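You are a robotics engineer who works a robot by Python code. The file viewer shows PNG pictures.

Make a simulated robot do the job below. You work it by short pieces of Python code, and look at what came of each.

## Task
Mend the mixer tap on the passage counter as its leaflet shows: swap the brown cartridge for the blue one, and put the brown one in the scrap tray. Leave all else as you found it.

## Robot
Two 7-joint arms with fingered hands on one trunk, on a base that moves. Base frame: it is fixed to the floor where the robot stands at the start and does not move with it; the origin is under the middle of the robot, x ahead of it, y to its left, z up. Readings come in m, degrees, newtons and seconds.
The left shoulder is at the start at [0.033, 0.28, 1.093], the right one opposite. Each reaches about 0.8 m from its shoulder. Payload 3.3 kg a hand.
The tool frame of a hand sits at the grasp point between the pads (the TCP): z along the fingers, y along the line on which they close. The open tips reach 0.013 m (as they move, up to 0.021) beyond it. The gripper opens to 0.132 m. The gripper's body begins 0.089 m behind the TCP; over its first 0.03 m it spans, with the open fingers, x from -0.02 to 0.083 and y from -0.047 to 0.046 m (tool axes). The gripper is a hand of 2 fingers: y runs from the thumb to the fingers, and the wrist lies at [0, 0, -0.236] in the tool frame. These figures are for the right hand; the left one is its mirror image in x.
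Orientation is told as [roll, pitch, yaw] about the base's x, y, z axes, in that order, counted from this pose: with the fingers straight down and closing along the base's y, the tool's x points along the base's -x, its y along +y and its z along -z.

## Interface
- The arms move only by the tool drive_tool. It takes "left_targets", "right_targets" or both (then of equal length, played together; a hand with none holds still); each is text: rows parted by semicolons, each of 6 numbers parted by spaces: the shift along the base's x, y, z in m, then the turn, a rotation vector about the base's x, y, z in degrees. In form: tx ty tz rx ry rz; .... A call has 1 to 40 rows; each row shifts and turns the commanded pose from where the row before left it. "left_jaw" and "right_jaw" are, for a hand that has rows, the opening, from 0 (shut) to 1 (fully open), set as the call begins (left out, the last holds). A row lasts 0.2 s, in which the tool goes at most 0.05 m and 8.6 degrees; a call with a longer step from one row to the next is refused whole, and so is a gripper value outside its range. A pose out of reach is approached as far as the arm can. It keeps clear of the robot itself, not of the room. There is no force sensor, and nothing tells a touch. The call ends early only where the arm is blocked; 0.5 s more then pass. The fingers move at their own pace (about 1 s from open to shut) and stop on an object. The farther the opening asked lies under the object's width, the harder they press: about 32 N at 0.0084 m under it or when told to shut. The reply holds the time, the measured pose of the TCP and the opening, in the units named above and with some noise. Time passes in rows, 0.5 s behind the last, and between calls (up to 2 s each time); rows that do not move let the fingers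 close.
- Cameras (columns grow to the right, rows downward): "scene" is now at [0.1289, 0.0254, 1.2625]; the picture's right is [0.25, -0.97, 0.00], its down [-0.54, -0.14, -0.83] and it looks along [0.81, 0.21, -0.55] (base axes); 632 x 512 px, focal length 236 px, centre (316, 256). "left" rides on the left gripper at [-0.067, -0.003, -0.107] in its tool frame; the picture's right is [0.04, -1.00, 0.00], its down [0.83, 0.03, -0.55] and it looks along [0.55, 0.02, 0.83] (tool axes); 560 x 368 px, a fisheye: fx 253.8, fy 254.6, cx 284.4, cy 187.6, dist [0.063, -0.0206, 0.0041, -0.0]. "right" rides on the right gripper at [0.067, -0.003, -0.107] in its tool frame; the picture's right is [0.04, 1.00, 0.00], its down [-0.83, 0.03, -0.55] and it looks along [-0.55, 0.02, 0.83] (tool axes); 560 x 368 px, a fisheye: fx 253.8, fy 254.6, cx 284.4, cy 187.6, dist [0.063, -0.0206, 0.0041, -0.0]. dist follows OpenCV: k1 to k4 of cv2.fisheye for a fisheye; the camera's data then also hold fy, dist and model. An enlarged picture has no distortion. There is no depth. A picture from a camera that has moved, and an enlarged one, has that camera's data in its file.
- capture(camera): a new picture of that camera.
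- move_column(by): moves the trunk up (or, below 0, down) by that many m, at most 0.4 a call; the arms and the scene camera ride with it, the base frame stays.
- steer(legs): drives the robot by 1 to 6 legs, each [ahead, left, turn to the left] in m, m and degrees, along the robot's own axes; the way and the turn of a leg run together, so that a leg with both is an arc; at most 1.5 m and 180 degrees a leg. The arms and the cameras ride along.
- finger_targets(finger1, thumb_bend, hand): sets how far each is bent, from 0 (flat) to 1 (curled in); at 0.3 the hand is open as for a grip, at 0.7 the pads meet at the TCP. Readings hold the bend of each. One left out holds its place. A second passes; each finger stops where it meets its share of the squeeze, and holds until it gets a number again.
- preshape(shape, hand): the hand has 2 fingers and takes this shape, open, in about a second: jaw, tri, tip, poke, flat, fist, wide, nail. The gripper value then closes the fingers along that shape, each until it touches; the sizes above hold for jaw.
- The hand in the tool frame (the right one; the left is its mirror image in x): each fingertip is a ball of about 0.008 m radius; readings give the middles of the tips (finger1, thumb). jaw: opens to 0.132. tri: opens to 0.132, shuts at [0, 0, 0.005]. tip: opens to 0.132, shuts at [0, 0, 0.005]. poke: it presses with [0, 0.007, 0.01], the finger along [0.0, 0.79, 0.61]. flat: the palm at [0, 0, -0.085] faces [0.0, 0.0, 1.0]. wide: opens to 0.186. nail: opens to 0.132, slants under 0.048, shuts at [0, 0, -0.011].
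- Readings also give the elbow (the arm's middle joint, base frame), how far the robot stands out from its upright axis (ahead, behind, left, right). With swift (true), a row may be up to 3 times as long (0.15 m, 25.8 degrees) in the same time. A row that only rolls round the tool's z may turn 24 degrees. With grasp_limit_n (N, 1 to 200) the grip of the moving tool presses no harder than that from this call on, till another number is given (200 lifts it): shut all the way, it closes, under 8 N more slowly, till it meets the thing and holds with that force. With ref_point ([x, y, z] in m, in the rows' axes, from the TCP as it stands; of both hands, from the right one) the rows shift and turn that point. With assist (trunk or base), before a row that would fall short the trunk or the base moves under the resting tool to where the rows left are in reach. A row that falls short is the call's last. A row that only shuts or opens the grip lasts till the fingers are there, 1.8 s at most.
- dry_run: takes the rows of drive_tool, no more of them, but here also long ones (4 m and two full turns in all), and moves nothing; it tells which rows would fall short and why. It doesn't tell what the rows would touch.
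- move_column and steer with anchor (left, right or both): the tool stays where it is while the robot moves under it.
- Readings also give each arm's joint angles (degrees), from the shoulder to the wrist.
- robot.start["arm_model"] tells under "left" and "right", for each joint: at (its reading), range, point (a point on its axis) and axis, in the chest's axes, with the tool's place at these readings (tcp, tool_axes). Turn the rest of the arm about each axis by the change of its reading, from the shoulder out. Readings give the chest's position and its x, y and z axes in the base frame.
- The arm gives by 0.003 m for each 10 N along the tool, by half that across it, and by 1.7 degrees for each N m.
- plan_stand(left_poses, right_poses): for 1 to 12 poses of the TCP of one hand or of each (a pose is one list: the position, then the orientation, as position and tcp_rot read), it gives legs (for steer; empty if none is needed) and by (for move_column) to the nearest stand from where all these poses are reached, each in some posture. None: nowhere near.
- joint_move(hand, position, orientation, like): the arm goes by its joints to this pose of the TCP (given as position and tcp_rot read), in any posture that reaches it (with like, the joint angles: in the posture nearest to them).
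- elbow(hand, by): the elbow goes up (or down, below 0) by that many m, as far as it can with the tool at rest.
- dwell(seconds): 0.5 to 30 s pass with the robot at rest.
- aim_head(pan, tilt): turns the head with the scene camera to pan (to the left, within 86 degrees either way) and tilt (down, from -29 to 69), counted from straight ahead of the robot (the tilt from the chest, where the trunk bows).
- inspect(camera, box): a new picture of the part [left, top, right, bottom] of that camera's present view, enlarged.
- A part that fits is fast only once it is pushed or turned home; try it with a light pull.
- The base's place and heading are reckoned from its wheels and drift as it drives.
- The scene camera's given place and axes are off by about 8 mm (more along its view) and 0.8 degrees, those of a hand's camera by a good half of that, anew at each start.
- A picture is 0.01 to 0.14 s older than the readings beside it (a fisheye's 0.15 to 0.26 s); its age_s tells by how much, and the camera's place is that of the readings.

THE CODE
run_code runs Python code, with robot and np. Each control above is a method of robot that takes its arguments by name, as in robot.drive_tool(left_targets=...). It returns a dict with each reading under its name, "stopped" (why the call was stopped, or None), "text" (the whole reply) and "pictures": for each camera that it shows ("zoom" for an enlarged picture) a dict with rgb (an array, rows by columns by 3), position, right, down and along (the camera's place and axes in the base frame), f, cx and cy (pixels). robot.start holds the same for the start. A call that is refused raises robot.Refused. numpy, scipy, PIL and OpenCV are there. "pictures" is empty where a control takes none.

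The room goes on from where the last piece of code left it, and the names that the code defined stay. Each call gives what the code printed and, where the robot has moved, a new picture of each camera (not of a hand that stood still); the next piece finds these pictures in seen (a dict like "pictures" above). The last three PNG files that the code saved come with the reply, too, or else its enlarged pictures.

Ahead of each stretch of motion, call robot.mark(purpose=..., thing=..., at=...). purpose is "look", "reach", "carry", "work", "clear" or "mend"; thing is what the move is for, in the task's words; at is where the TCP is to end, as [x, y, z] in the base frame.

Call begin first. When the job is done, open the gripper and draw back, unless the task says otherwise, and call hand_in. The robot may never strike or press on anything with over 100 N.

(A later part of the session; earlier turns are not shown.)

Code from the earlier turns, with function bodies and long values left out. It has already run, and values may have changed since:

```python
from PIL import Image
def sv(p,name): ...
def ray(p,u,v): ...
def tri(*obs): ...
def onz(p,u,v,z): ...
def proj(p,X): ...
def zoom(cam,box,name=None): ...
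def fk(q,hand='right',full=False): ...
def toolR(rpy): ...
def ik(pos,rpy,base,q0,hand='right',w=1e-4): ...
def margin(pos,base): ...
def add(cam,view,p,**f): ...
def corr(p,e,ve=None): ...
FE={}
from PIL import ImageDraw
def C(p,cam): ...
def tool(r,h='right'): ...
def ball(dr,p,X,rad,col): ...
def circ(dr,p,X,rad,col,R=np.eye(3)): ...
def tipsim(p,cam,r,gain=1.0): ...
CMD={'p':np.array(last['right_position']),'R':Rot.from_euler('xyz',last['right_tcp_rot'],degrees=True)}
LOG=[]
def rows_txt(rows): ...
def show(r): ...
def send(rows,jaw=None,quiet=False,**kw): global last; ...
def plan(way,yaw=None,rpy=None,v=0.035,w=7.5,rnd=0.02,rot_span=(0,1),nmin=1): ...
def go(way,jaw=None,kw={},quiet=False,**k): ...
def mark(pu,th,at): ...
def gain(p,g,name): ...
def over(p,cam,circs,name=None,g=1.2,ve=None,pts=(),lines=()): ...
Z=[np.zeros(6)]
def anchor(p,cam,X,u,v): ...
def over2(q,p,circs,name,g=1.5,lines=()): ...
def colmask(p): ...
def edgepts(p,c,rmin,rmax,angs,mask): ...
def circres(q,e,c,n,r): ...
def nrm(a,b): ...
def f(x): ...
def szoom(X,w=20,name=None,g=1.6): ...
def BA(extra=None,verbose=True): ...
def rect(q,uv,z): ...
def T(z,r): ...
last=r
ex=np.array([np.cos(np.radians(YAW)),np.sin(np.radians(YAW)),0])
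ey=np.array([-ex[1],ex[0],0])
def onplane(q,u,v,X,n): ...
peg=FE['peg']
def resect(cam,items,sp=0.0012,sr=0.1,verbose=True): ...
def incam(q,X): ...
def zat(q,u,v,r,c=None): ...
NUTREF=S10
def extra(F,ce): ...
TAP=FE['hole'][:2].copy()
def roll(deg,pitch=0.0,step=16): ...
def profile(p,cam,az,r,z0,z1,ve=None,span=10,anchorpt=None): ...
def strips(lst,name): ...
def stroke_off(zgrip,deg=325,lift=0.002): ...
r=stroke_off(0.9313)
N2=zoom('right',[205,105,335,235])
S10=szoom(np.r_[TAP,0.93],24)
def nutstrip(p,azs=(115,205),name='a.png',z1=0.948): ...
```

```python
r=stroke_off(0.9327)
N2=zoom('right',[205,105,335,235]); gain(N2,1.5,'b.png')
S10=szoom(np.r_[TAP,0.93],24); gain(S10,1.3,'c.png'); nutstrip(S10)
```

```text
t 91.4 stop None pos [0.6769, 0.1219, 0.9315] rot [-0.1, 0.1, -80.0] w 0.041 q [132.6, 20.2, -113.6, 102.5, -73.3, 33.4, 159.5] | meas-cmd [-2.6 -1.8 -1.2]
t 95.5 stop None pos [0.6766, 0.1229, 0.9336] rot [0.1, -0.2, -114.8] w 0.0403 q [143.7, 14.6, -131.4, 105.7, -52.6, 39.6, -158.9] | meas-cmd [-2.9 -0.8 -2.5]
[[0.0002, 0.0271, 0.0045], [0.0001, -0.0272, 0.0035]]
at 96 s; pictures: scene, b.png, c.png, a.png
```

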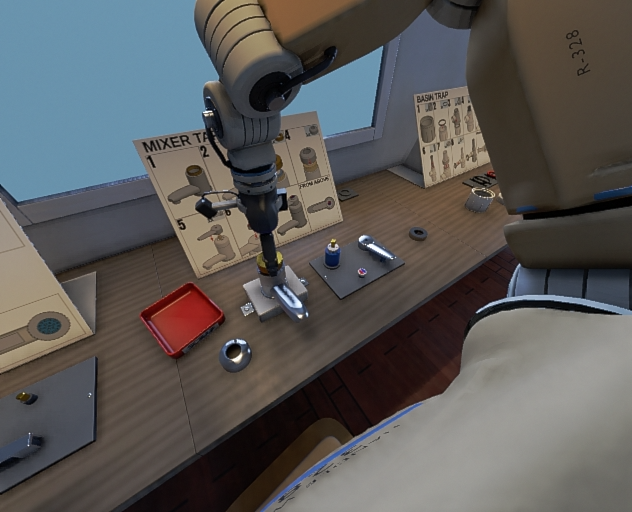

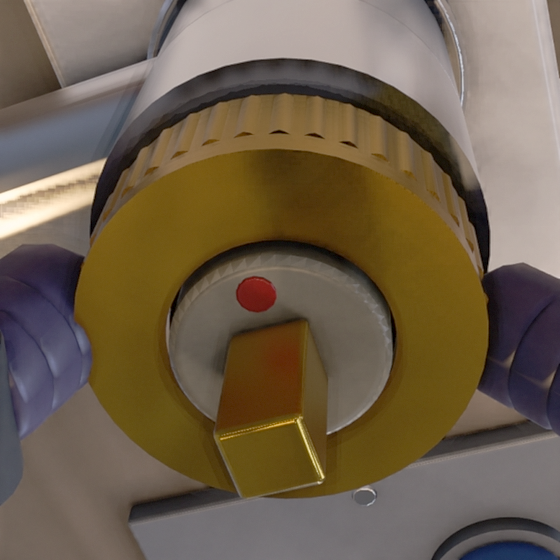

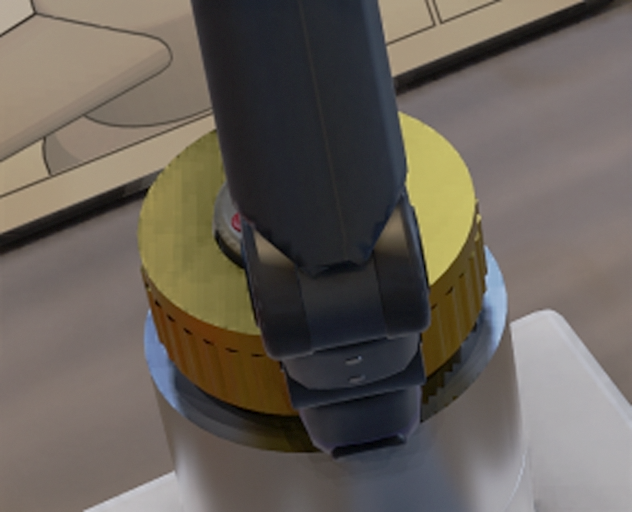

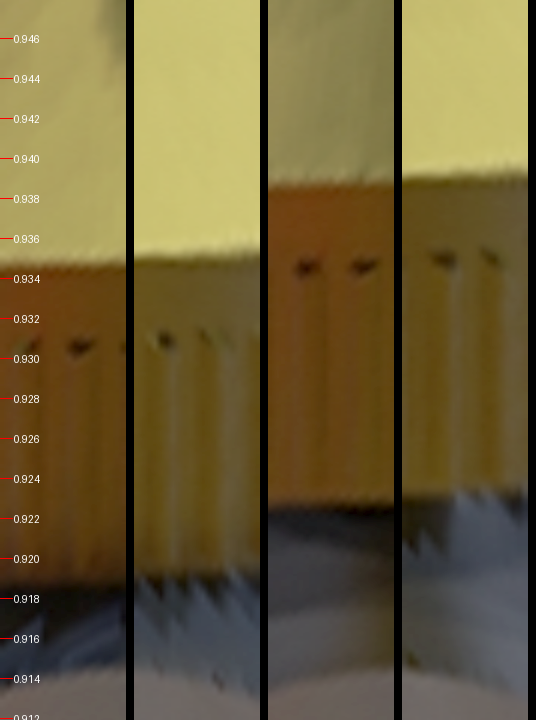

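```python
print([ (l['time'],l['robot x, y, heading'],l['chest position']) for l in LOG[-9::2]])
zg=0.934
mark('reach','brass nut',np.r_[CMD['p'][:2],zg])
r=send([np.r_[0.0005,0.001,zg-CMD['p'][2],0,0,0]]+Z*1+roll(-325,0,step=23)+Z*1,jaw=0.46)
N2=zoom('right',[205,105,335,235]); gain(N2,1.5,'b.png')
S10=szoom(np.r_[TAP,0.93],24); gain(S10,1.3,'c.png'); nutstrip(S10)
```

```text
[(72.6, [0.2892, 0.3095, -0.2], [0.3057, 0.3104, 1.0924]), (75.9, [0.2892, 0.3095, -0.2], [0.3059, 0.3107, 1.0927]), (81.7, [0.2892, 0.3094, -0.2], [0.3058, 0.3098, 1.0925]), (89.8, [0.2892, 0.3094, -0.2], [0.3063, 0.3096, 1.0926]), (95.5, [0.2892, 0.3094, -0.2], [0.3059, 0.3088, 1.094])]
t 99.8 stop None pos [0.6813, 0.1255, 0.9339] rot [-0.1, -0.1, -80.3] w 0.0607 q [133.9, 19.0, -115.6, 102.1, -71.3, 34.5, 160.3] | meas-cmd [ 1.3  0.8 -0.1]
at 100 s; pictures: scene, right, b.png, c.png, a.png
```

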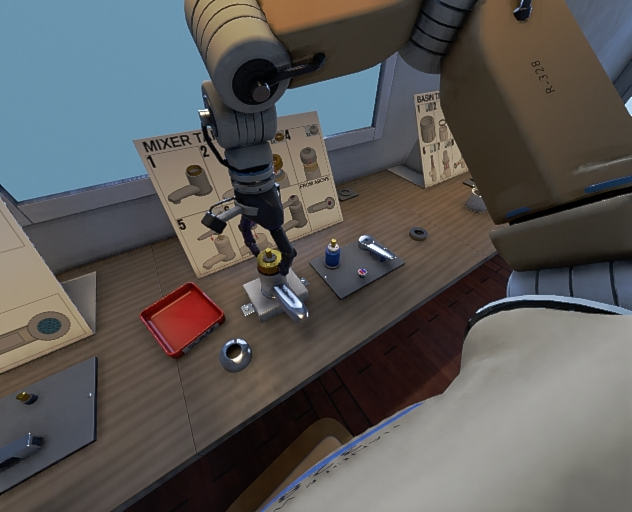

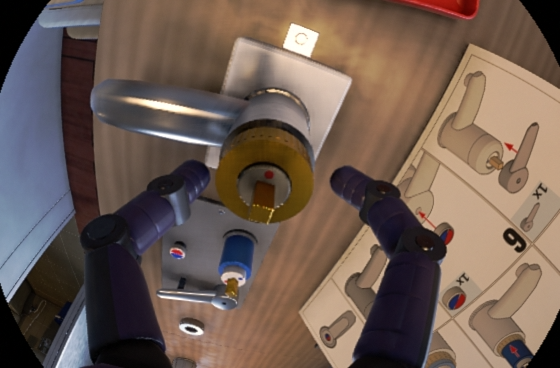

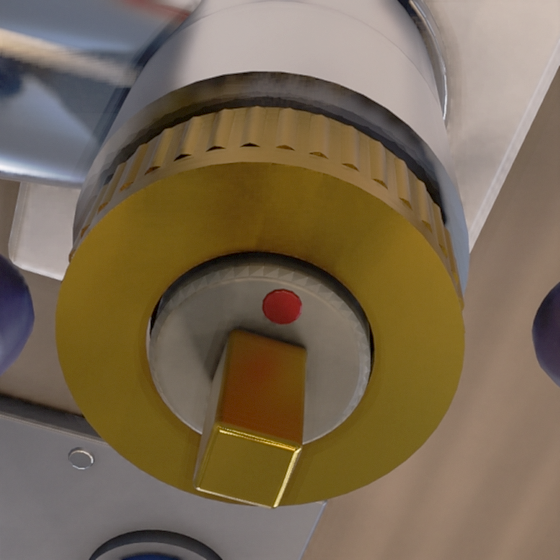

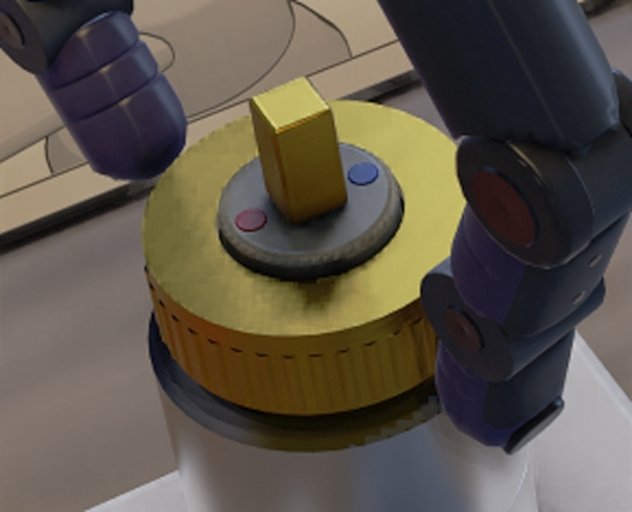

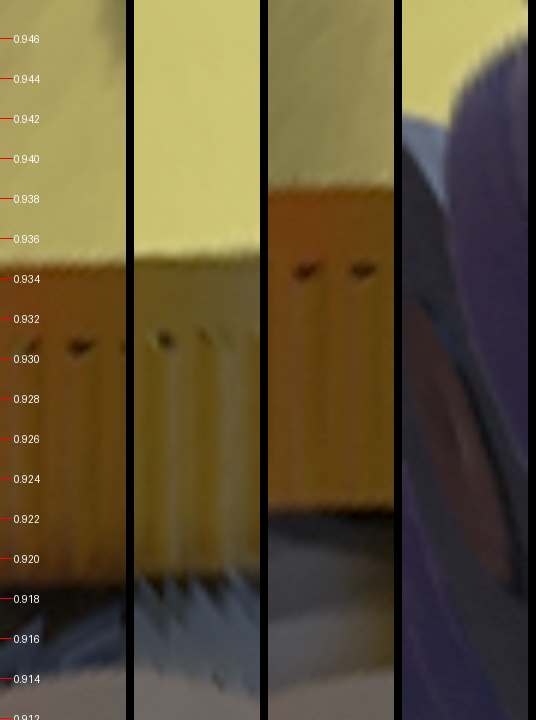

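```python
r=send([np.r_[-0.0021,0.0004,0,0,0,0]]+Z*4,jaw=0.0)
N0b=zoom('right',[205,105,335,235]); gain(N0b,1.5,'a.png')
mark('work','brass nut',CMD['p']+[0,0,0.0034])
r=send(roll(325,0.0015+0.002*360/325,step=20)+Z*2,swift=True); print(r['right_fingertips'])
N2=zoom('right',[205,105,335,235]); gain(N2,1.5,'b.png')
S10=szoom(np.r_[TAP,0.93],24); nutstrip(S10,name='c.png')
```

```text
t 101.2 stop None pos [0.6784, 0.1234, 0.9345] rot [0.0, -0.1, -80.2] w 0.0397 q [133.9, 19.3, -115.4, 102.9, -71.2, 34.2, 160.7] | meas-cmd [ 0.5 -1.7  0.5]
t 105.3 stop None pos [0.6766, 0.1256, 0.9355] rot [0.0, -0.3, -114.9] w 0.0398 q [144.4, 14.0, -131.4, 105.3, -52.4, 40.5, -158.6] | meas-cmd [-1.3  0.5 -1.9]
[[0.0008, 0.0282, 0.0051], [-0.0002, -0.0272, 0.0038]]
at 105 s; pictures: scene, right, a.png, b.png, c.png
```

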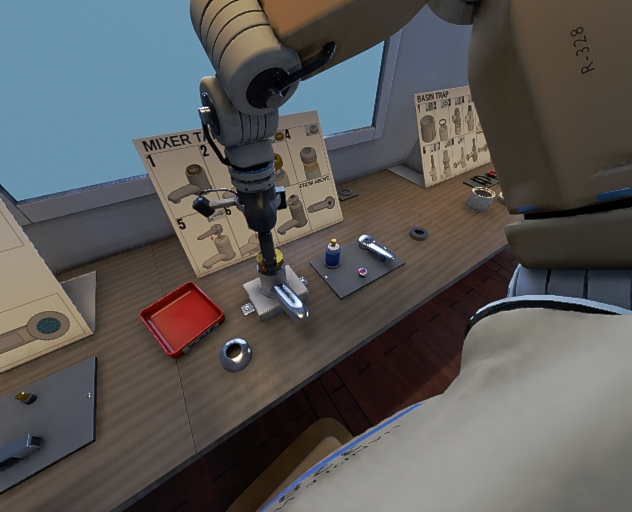

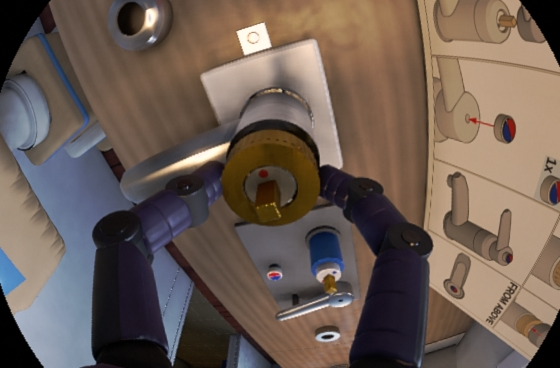

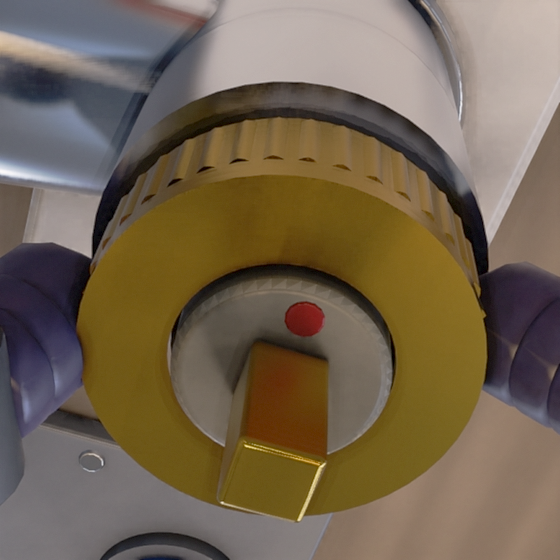

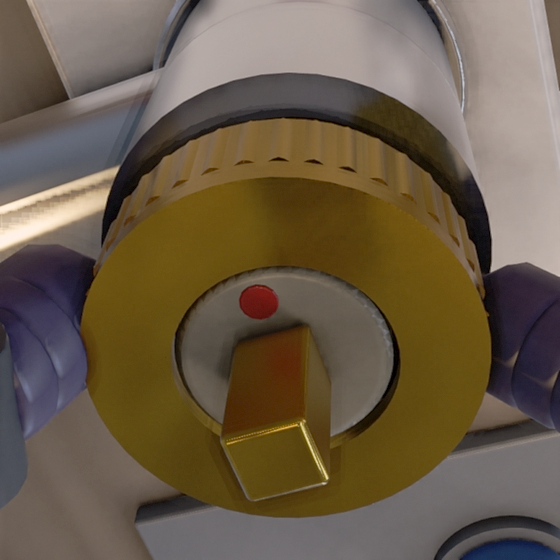

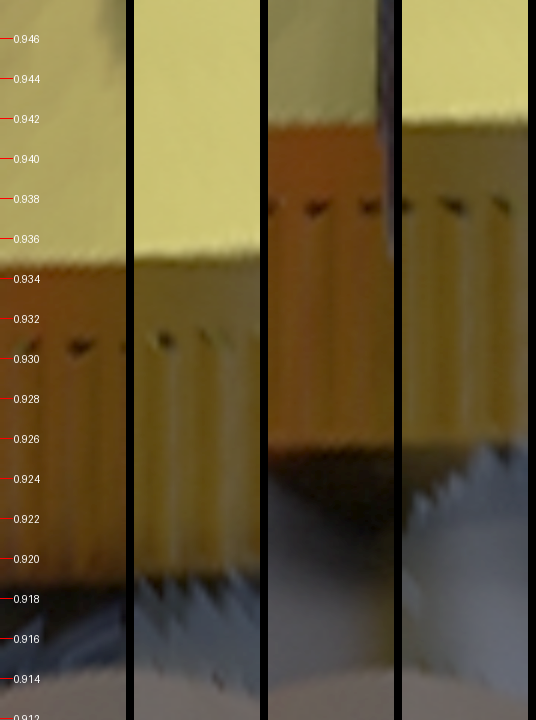

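```python
NUTFREE=CMD['p'].copy(); print(NUTFREE)
def planyaw(way,dyaw,**k):
    # like plan, but with an unwrapped turn about the vertical
    span=k.pop('rot_span',(0,1)); w=k.pop('w',8.2); n=1
    while True:
        rows=plan(way,nmin=n,**k); n=len(rows); t=np.linspace(0,1,n+1); u=0.35*t+0.65*(3*t**2-2*t**3)
        ur=np.clip((u-span[0])/(span[1]-span[0]),0,1); ur=0.5*ur+0.5*(3*ur**2-2*ur**3); d=np.diff(ur)*dyaw
        if np.abs(d).max()<=w: break
        n+=1
    for r_,a in zip(rows,d): r_[5]=a
    return rows
np_=peg+ex*(-0.068)+ey*0.125; print(np_)
p0=CMD['p']
rows=plan([p0+[0,0,0.02]],v=0.008)
CMD['p']=p0+[0,0,0.02]
rows+=planyaw([np.r_[p0[:2],1.0],[0.625,0.02,0.985],[np_[0],np_[1],0.90],[np_[0],np_[1],0.855]],-32.3,v=0.03,rnd=0.025,rot_span=(0.15,0.8))
CMD['p']=p0
rows+=[np.r_[0,0,-0.006,0,0,0],np.r_[0,0,-0.0045,0,0,0],np.r_[0,0,-0.003,0,0,0]]
print(len(rows),robot.dry_run(right_targets=rows_txt(rows))['text'])
mark('carry','brass nut',np.r_[np_[:2],0.8415])
r=send(rows+Z*1); print(r['right_fingertips'])
N2=zoom('right',[205,105,335,235]); gain(N2,1.5,'a.png')
S8=szoom(np.r_[np_[:2],0.84],32,'b.png')
S10=szoom(np.r_[TAP,0.93],24,'c.png',g=1.3)
```

```text
[0.6779 0.1251 0.9374]
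[ 0.6074 -0.0081  0.84  ]
20 every row is in reach
right fingertips at the last pose, as now bent (base frame): [[0.622, -0.032, 0.836], [0.592, 0.014, 0.837]]
t 109.6 stop None pos [0.6078, -0.0096, 0.8414] rot [-0.1, 0.0, -147.2] w 0.0398 q [133.0, 47.4, -129.0, 129.5, -67.6, 14.5, -136.7] | meas-cmd [ 0.4 -1.5 -0.1]
[[0.0008, 0.0282, 0.0051], [-0.0002, -0.0272, 0.0038]]
at 110 s; pictures: scene, right, a.png, b.png, c.png
```

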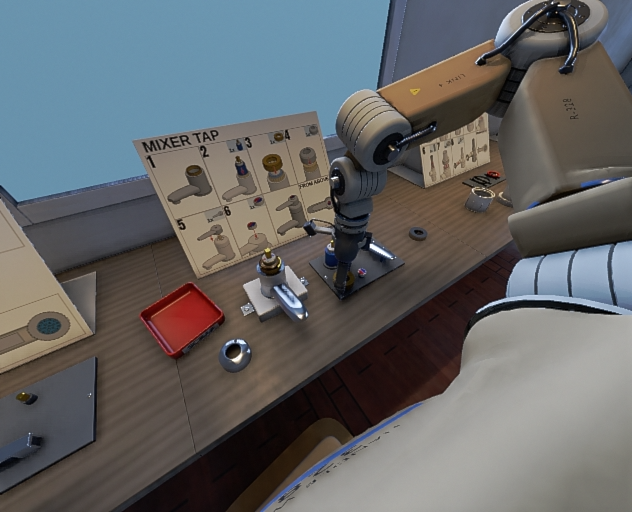

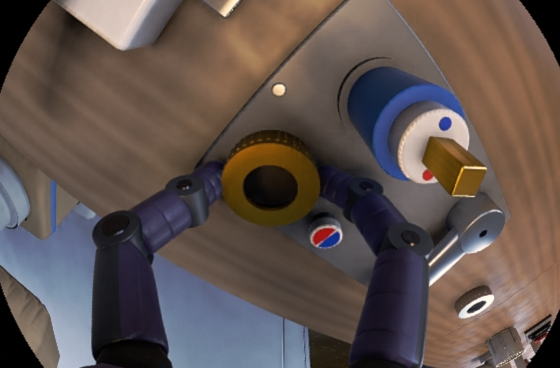

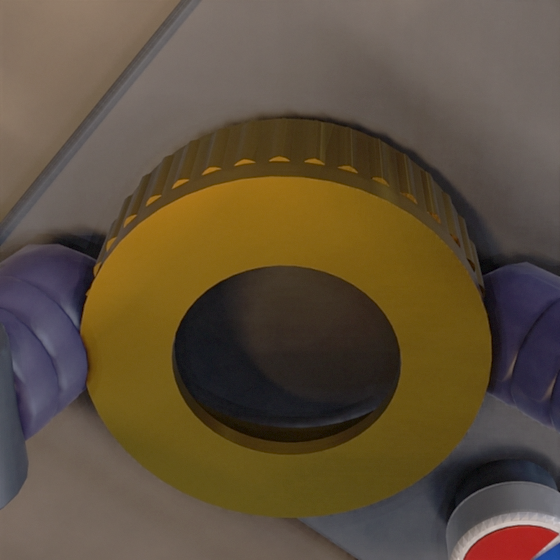

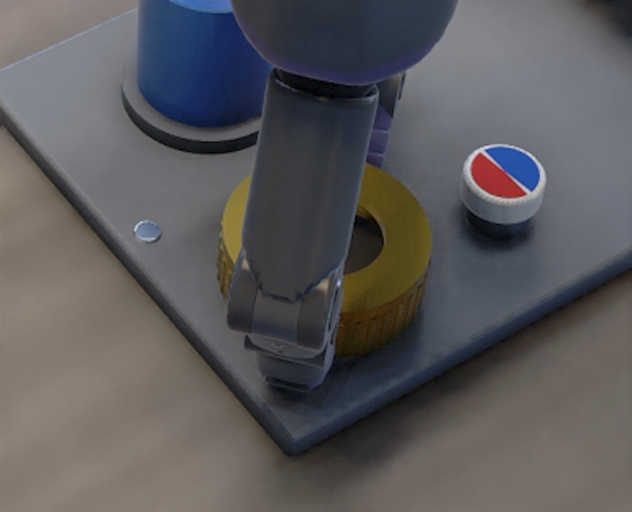

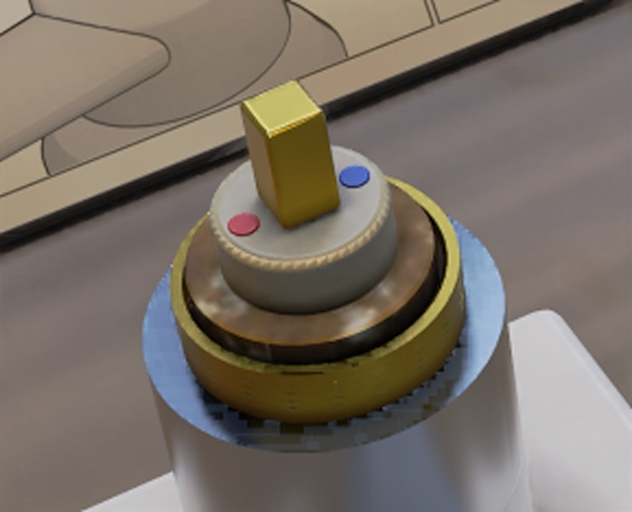

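```python
CARTREF=S10; NUTREST=CMD['p'].copy(); print(NUTREST)
BL=zoom('right',[335,50,500,215]); 
mark('clear','brass nut',CMD['p']+[0,0,0.03])
r=send(Z*2+plan([CMD['p']+[0,0,0.035]],v=0.02),jaw=0.45,quiet=True)
tg=np.r_[TAP+[0,0.0],0.9568]
mark('reach','brown cartridge',tg)
rows=planyaw([[0.612,0.0,0.975],np.r_[TAP,1.01],tg],-40,v=0.035,rnd=0.035,rot_span=(0.15,0.85))
r=send(rows+Z*2,jaw=0.2); print(r['right_fingertips'])
R12=zoom('right',[215,120,325,230]); tipsim(R12,'right',last,1.3).save('a.png')
S8=szoom(np.r_[TAP,0.945],30,'b.png')
S9=szoom([0.733,0.29,0.83],50,'c.png')
```

```text
[ 0.6074 -0.0081  0.8415]
t 116.1 stop None pos [0.6804, 0.1236, 0.9564] rot [-0.3, -0.1, 172.7] w 0.0264 q [139.3, 18.0, -119.5, 101.3, -68.2, 39.5, -93.3] | meas-cmd [ 1.8 -0.2 -0.4]
[[-0.0005, 0.0213, 0.0047], [0.0002, -0.0207, 0.0051]]
at 116 s; pictures: scene, right, a.png, b.png, c.png
```

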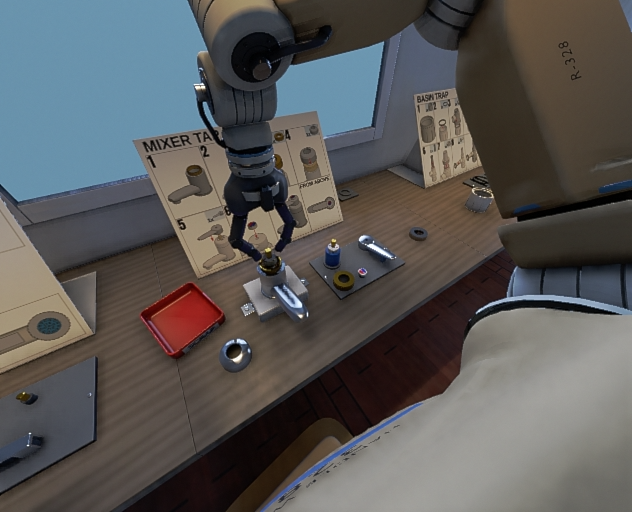

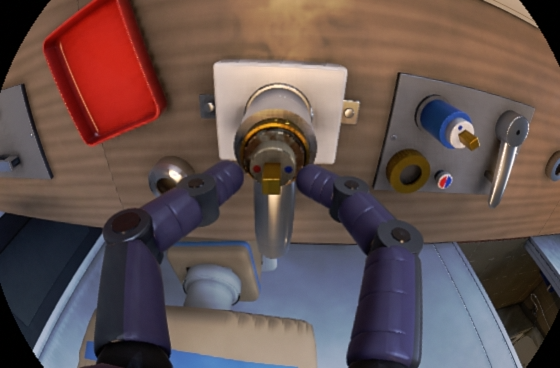

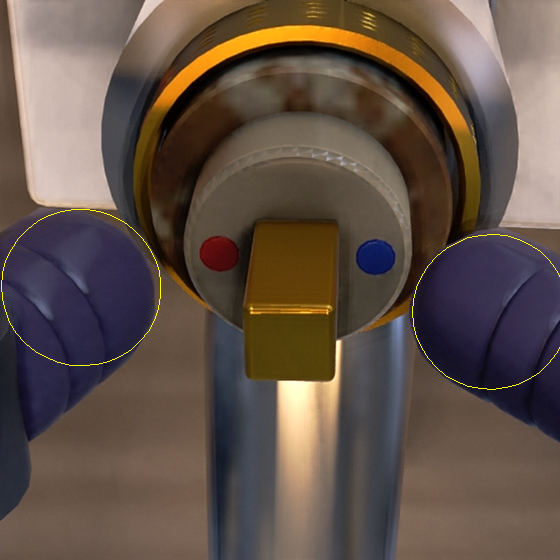

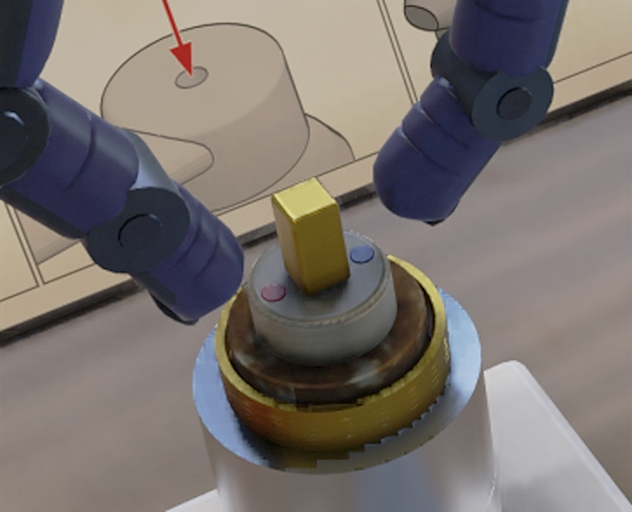

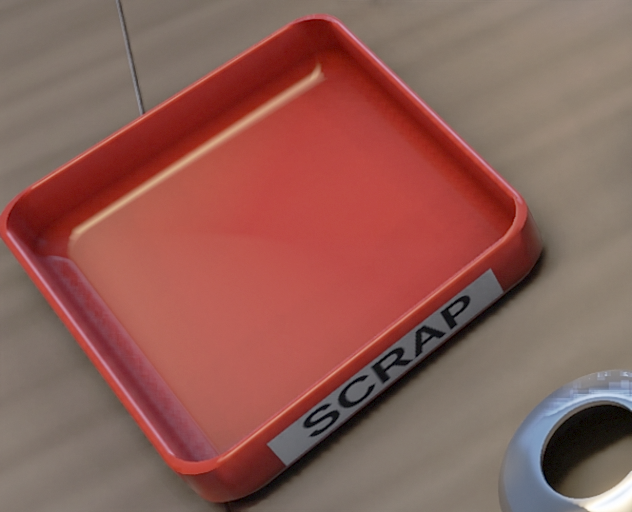

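```python
add('right','r9',R12,ostem=(290,344),ored=(219,254),oblue=(375,257))
q=C(S9,'scene'); P=np.array([onz(q,u,v,0.842) for u,v in [(318,5),(540,210),(185,485),(-8,222)]]); TRAY=P.mean(0); print(P,TRAY)
r=send([np.r_[-0.0012,-0.0006,0,0,0,0]]+Z*3,jaw=0.0); print(r['right_fingertips'])
CARTGRIP=CMD['p'].copy(); print(CARTGRIP)
CG0=zoom('right',[215,120,325,230]); gain(CG0,1.3,'a.png')
mark('work','brown cartridge',CMD['p']+[0,0,0.062])
r=send(plan([CMD['p']+[0,0,0.062]],v=0.011)+Z*1); print(r['right_fingertips'])
CG1=zoom('right',[205,80,345,220]); gain(CG1,1.3,'b.png')
S8=szoom(np.r_[TAP,0.965],42,'c.png')
```

```text
[[0.8215 0.2537 0.842 ]
 [0.6947 0.2299 0.842 ]
 [0.676  0.3396 0.842 ]
 [0.7985 0.3607 0.842 ]] [0.7477 0.296  0.842 ]
t 117.3 stop None pos [0.6773, 0.1234, 0.9566] rot [-0.3, -0.1, 172.7] w 0.0044 q [139.5, 18.2, -119.4, 101.5, -68.3, 39.6, -93.2] | meas-cmd [-0.1  0.2 -0.2]
[[-0.0004, 0.0113, 0.0049], [0.0, -0.011, 0.005]]
[0.6774 0.1232 0.9568]
t 119.4 stop None pos [0.6774, 0.122, 1.0193] rot [-0.2, -0.1, 172.8] w 0.0059 q [147.1, 15.1, -120.5, 93.8, -74.0, 49.9, -101.2] | meas-cmd [ 0.  -1.2  0.5]
[[0.0012, 0.0104, 0.0044], [0.0, -0.0083, 0.0047]]
at 119 s; pictures: scene, right, a.png, b.png, c.png
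```

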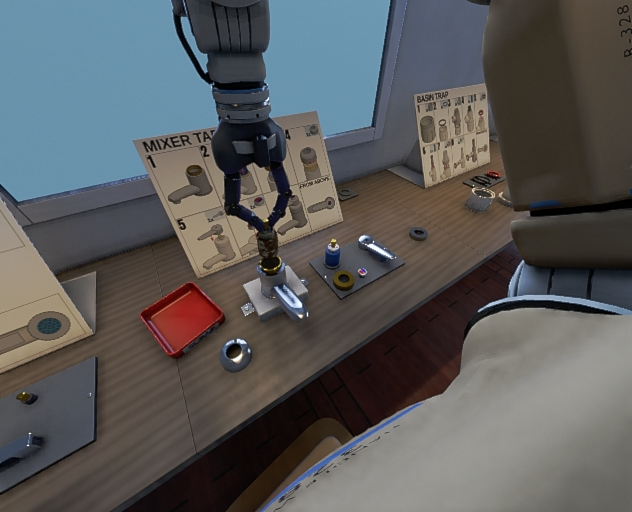

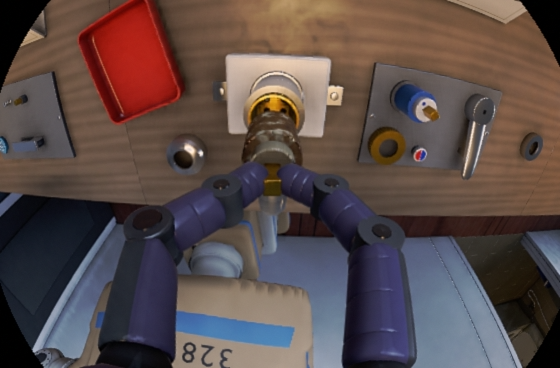

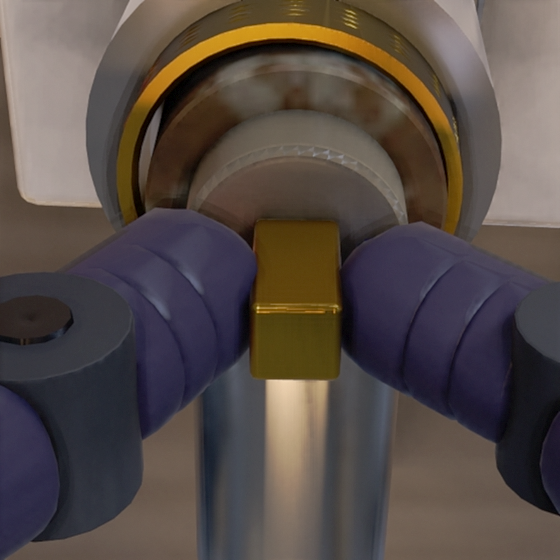

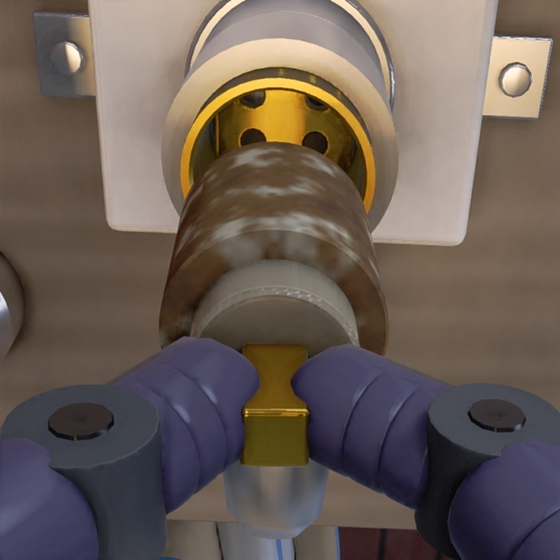

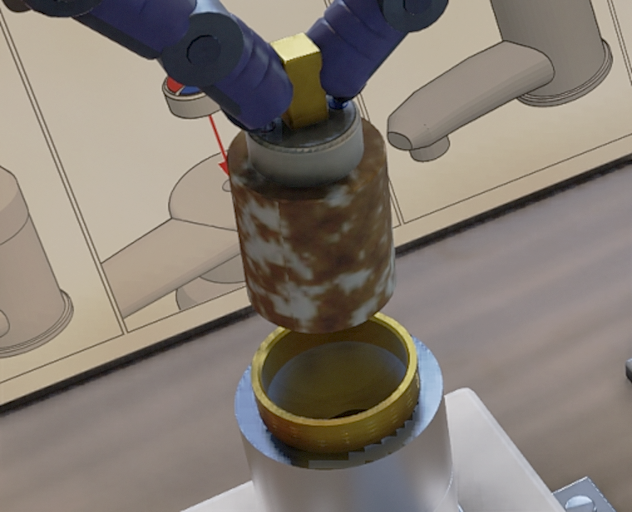

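```python
qs=C(S8,'scene'); cc=TAP+[0,0]
cs=[T(0.9285,0.0207),T(0.9285,0.0187),T(0.9187,0.0263),T(0.952,0.0175),T(0.992,0.0175),T(1.004,0.012)]
over(S8,'scene',cs,'a.png',g=1.4)
over(CG1,'right',cs,'b.png',g=1.4)
print('bottom',zat(qs,325,334,0.0175))
tp=np.array([0.735,0.284])
rows=planyaw([[0.70,0.19,1.02],[tp[0],tp[1],0.98],[tp[0],tp[1],0.90]],0,v=0.03,rnd=0.04)
print(len(rows),robot.dry_run(right_targets=rows_txt(rows))['text'])
```

```text
bottom 0.9553948445934513
11 right hand would fall short: row 7, 8, 9, 10, 11 (row 7: the arm would meet the robot's body; short by 0.009 m and 0.0 degrees; the last pose is in reach with the trunk moved by -0.2 m; with assist the robot looks for a place from which the rows are in reach)
right fingertips at the last pose, as now bent (base frame): [[0.733, 0.274, 0.896], [0.735, 0.292, 0.896]]
at 119 s; pictures: scene, a.png, b.png
```

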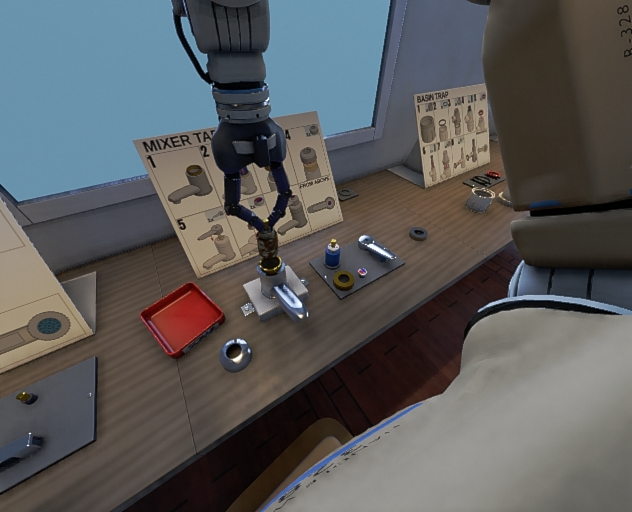

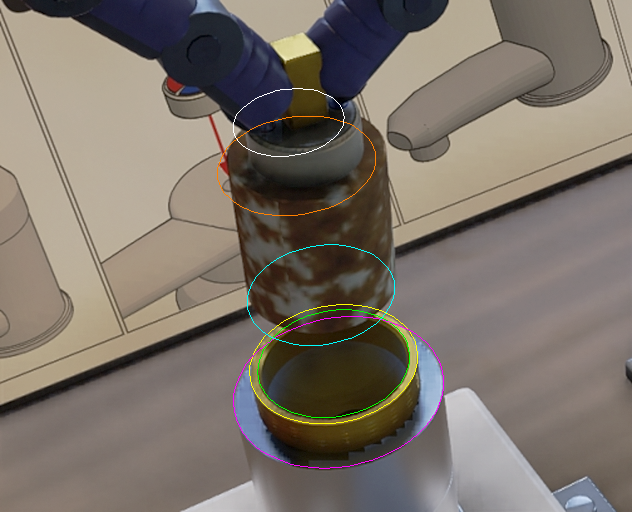

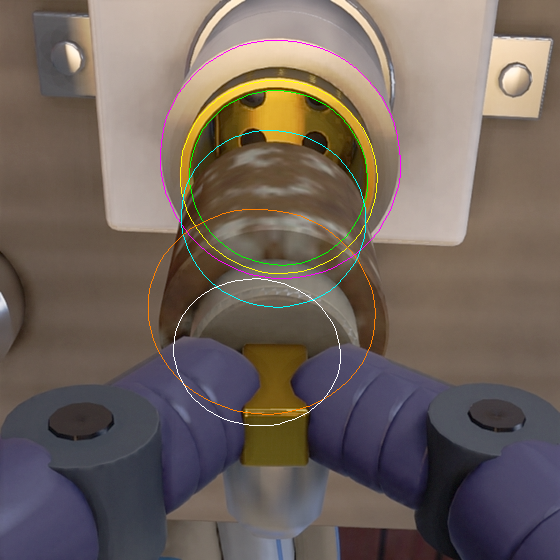

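```python
for tp in ([0.725,0.275],[0.72,0.27],[0.718,0.265]):
  for way in ([[0.695,0.19,1.015],[tp[0],tp[1],0.955],[tp[0],tp[1],0.893]],):
    rows=planyaw(way,0,v=0.03,rnd=0.04)
    print(tp,len(rows),robot.dry_run(right_targets=rows_txt(rows))['text'][:260])
Tz=zoom('right',[70,0,195,130]); 
q=C(Tz,'right'); im=Image.fromarray(Tz['rgb']); dr=ImageDraw.Draw(im)
dr.line([tuple(proj(q,X)) for X in list(P)+[P[0]]],fill=(255,255,0)); circ(dr,q,[0.722,0.272,0.826],0.018,(0,255,0)); im.save('a.png')
over(S9,'scene',[(0.722,0.272,0.826,0.018)],'b.png')
```

```text
[0.725, 0.275] 11 right hand would fall short: row 8 (row 8: the arm would meet the robot's body; short by 0.016 m and 0.0 degrees; another posture of the arm reaches the last pose; with assist the robot looks for a place from which the rows are in reach)
right fingertips at th
[0.72, 0.27] 10 every row is in reach
right fingertips at the last pose, as now bent (base frame): [[0.718, 0.26, 0.889], [0.72, 0.278, 0.889]]
[0.718, 0.265] 10 every row is in reach
right fingertips at the last pose, as now bent (base frame): [[0.716, 0.255, 0.889], [0.718, 0.273, 0.889]]
at 119 s; pictures: scene, a.png, b.png
```

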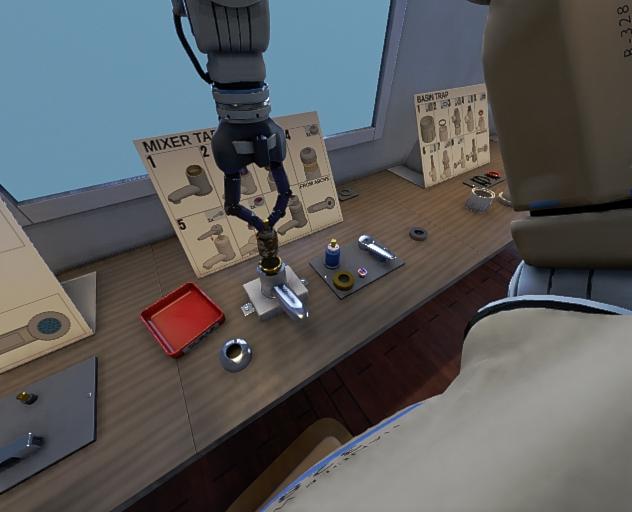

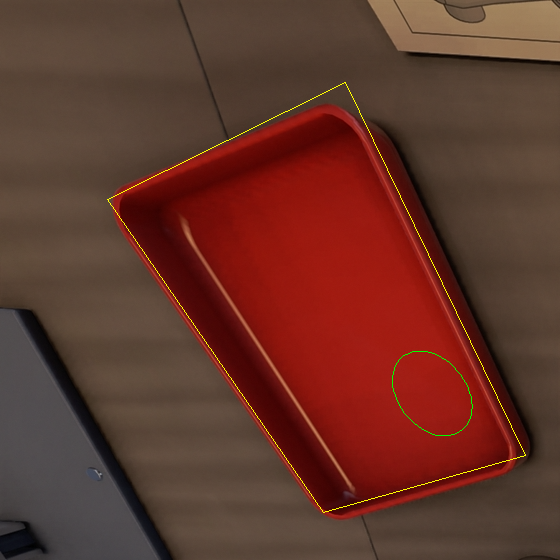

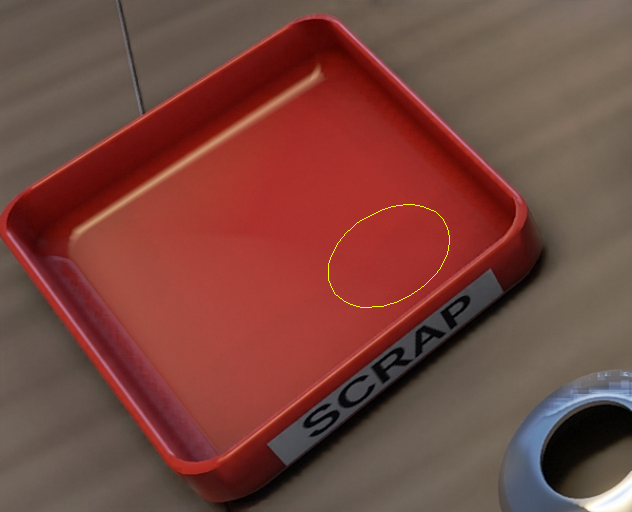

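```python
tp=[0.72,0.27]
mark('carry','brown cartridge',[tp[0],tp[1],0.895])
rows=planyaw([[0.695,0.19,1.015],[tp[0],tp[1],0.955],[tp[0],tp[1],0.905]],0,v=0.03,rnd=0.04)+[np.r_[0,0,-0.006,0,0,0],np.r_[0,0,-0.004,0,0,0]]
print(robot.dry_run(right_targets=rows_txt(rows))['text'][:100])
r=send(rows+Z*1); print(r['right_fingertips'])
CG1=zoom('right',[205,80,345,220]); gain(CG1,1.5,'a.png')
S8=szoom([tp[0],tp[1],0.85],42,'b.png')
c=proj(robot.capture(camera='left')['pictures']['left'],[tp[0],tp[1],0.835]); print(c)
L8=zoom('left',[c[0]-22,max(0,c[1]-22),c[0]+22,c[1]+22]); gain(L8,1.5,'c.png')
```

```text
every row is in reach
right fingertips at the last pose, as now bent (base frame): [[0.718, 0.26, 0.
t 122.0 stop None pos [0.7193, 0.2707, 0.8965] rot [-0.3, -0.1, 172.6] w 0.0058 q [125.9, -10.9, -120.7, 70.6, -64.7, 41.7, -90.6] | meas-cmd [-0.7  0.7  1.5]
[[0.0012, 0.0104, 0.0044], [0.0, -0.0083, 0.0047]]
[479.8494  25.096 ]
at 122 s; pictures: scene, right, a.png, b.png, c.png
```

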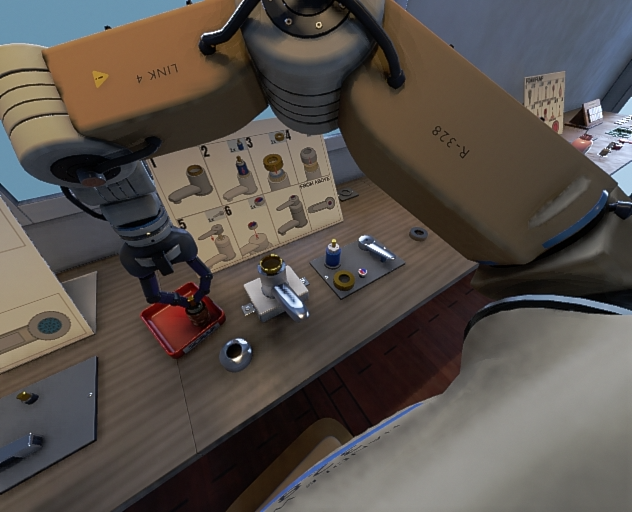

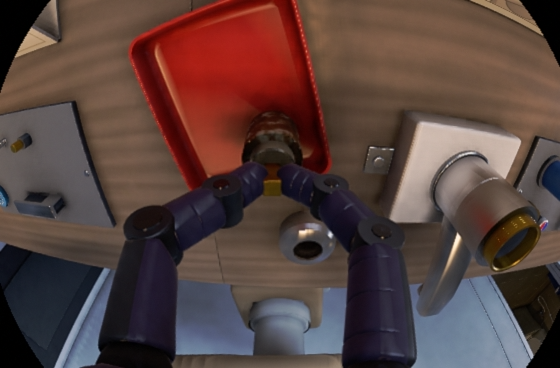

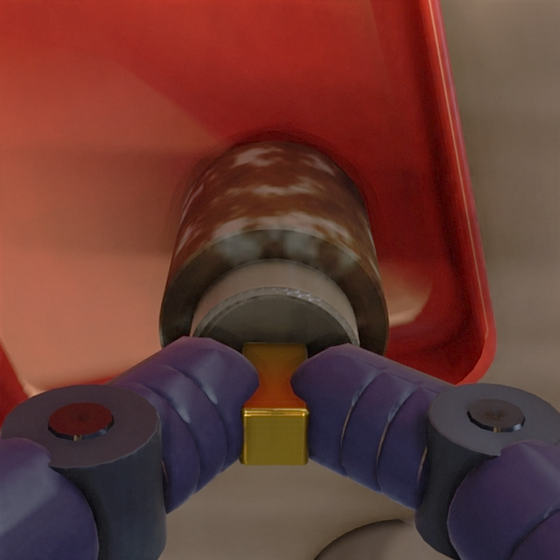

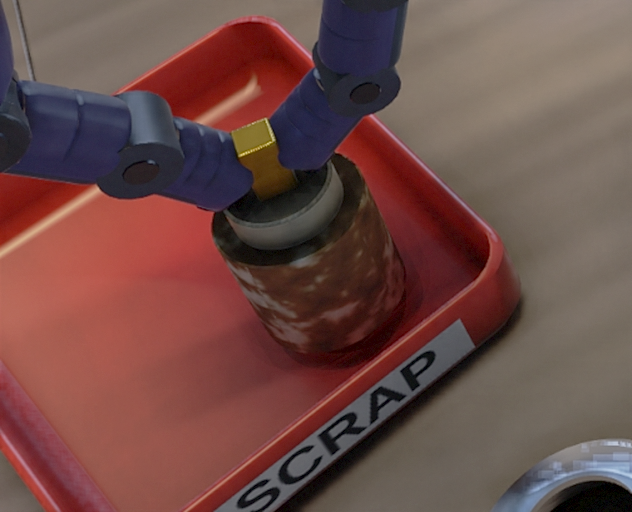

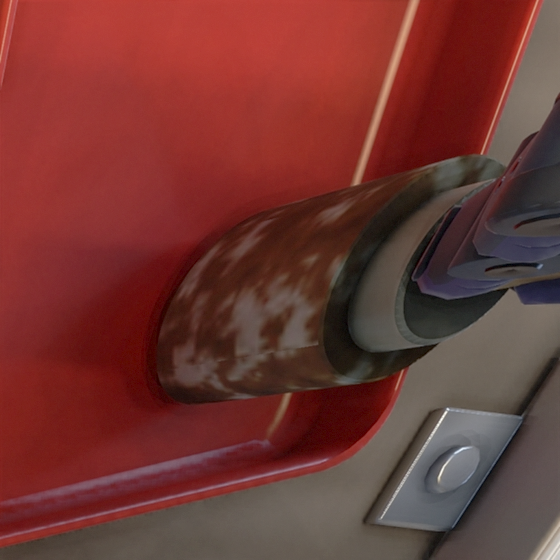

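```python
mark('carry','brown cartridge',CMD['p']+[0,0,-0.003])
r=send([np.r_[0,0,-0.003,0,0,0]]+Z*1)
CG1=zoom('right',[205,80,345,220]); gain(CG1,1.5,'a.png')
mark('clear','brown cartridge',CMD['p'])
r=send(Z*3,jaw=0.24)
S8=szoom([tp[0],tp[1],0.85],42,'b.png')
S10=szoom(np.r_[TAP,0.92],24,'c.png',g=1.5)
```

```text
t 122.7 stop None pos [0.7186, 0.2718, 0.8933] rot [-0.3, -0.1, 172.8] w 0.0058 q [125.5, -11.0, -120.7, 70.6, -64.5, 41.3, -90.4] | meas-cmd [-1.4  1.8  1.3]
t 124.2 stop None pos [0.7187, 0.2714, 0.8931] rot [-0.3, -0.1, 172.8] w 0.0342 q [125.5, -10.9, -120.7, 70.7, -64.5, 41.2, -90.4] | meas-cmd [-1.3  1.4  1.1]
at 124 s; pictures: scene, right, a.png, b.png, c.png
```

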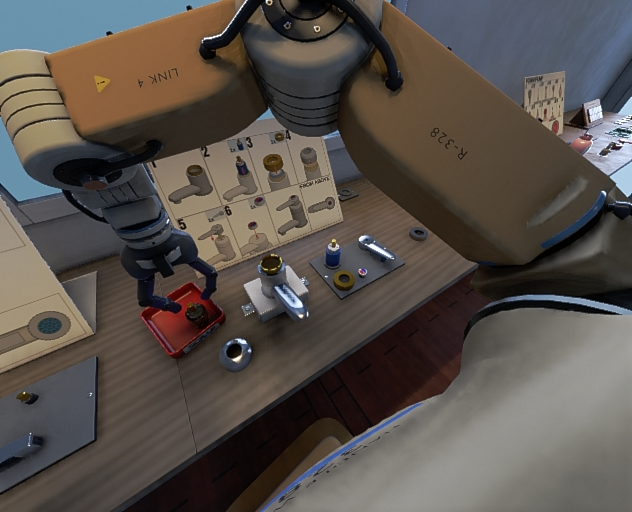

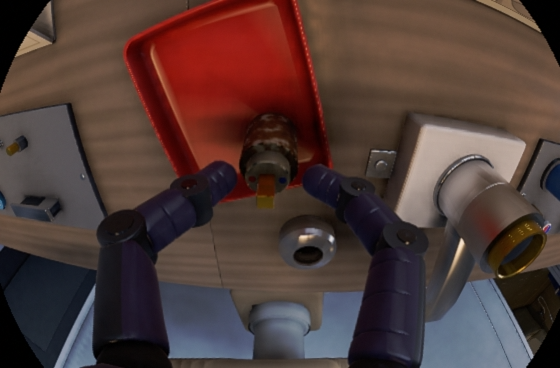

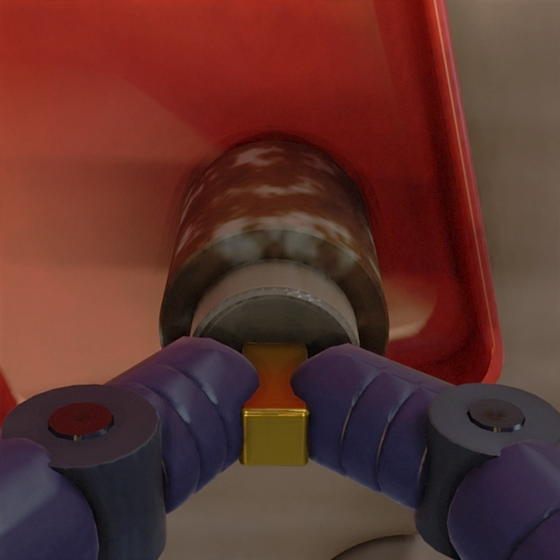

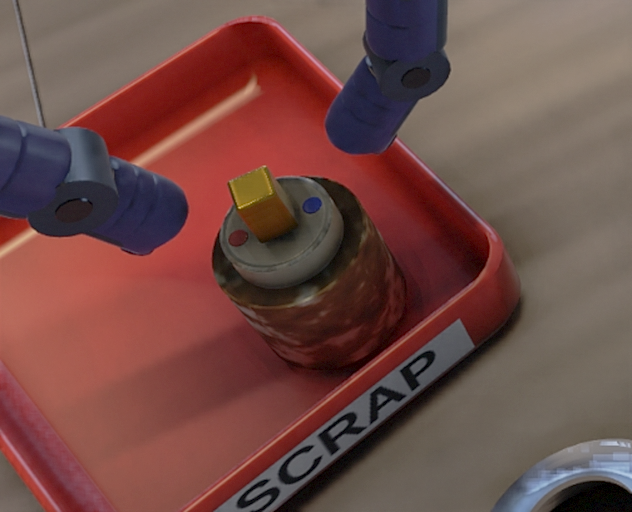

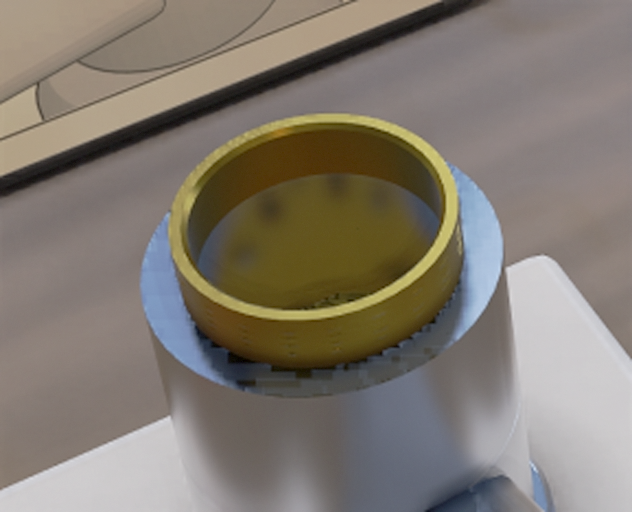

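```python
BOREREF=S10
st=FE['stem']
tg=np.r_[st[:2],0.8998]
rows=planyaw([[0.718,0.265,0.95],[0.69,0.15,0.99],[st[0],st[1],0.97],tg],40,v=0.035,rnd=0.035,rot_span=(0.2,0.85))
print(len(rows),robot.dry_run(right_targets=rows_txt(rows))['text'][:200])
mark('reach','blue cartridge',tg)
r=send(rows+Z*2,jaw=0.2); print(r['right_fingertips'])
R12=zoom('right',[215,120,325,230]); tipsim(R12,'right',last,1.3).save('a.png')
S8=szoom(st-[0,0,0.012],26,'b.png')
```

```text
16 every row is in reach
right fingertips at the last pose, as now bent (base frame): [[0.681, -0.052, 0.895], [0.655, -0.011, 0.896]]
t 128.5 stop None pos [0.6683, -0.0328, 0.8996] rot [-0.2, 0.0, -147.6] w 0.0262 q [141.5, 40.7, -135.9, 110.2, -67.7, 28.5, -151.8] | meas-cmd [-0.5 -1.3 -0.2]
[[0.0, 0.0208, 0.0049], [0.0001, -0.0226, 0.0051]]
at 129 s; pictures: scene, right, a.png, b.png
```

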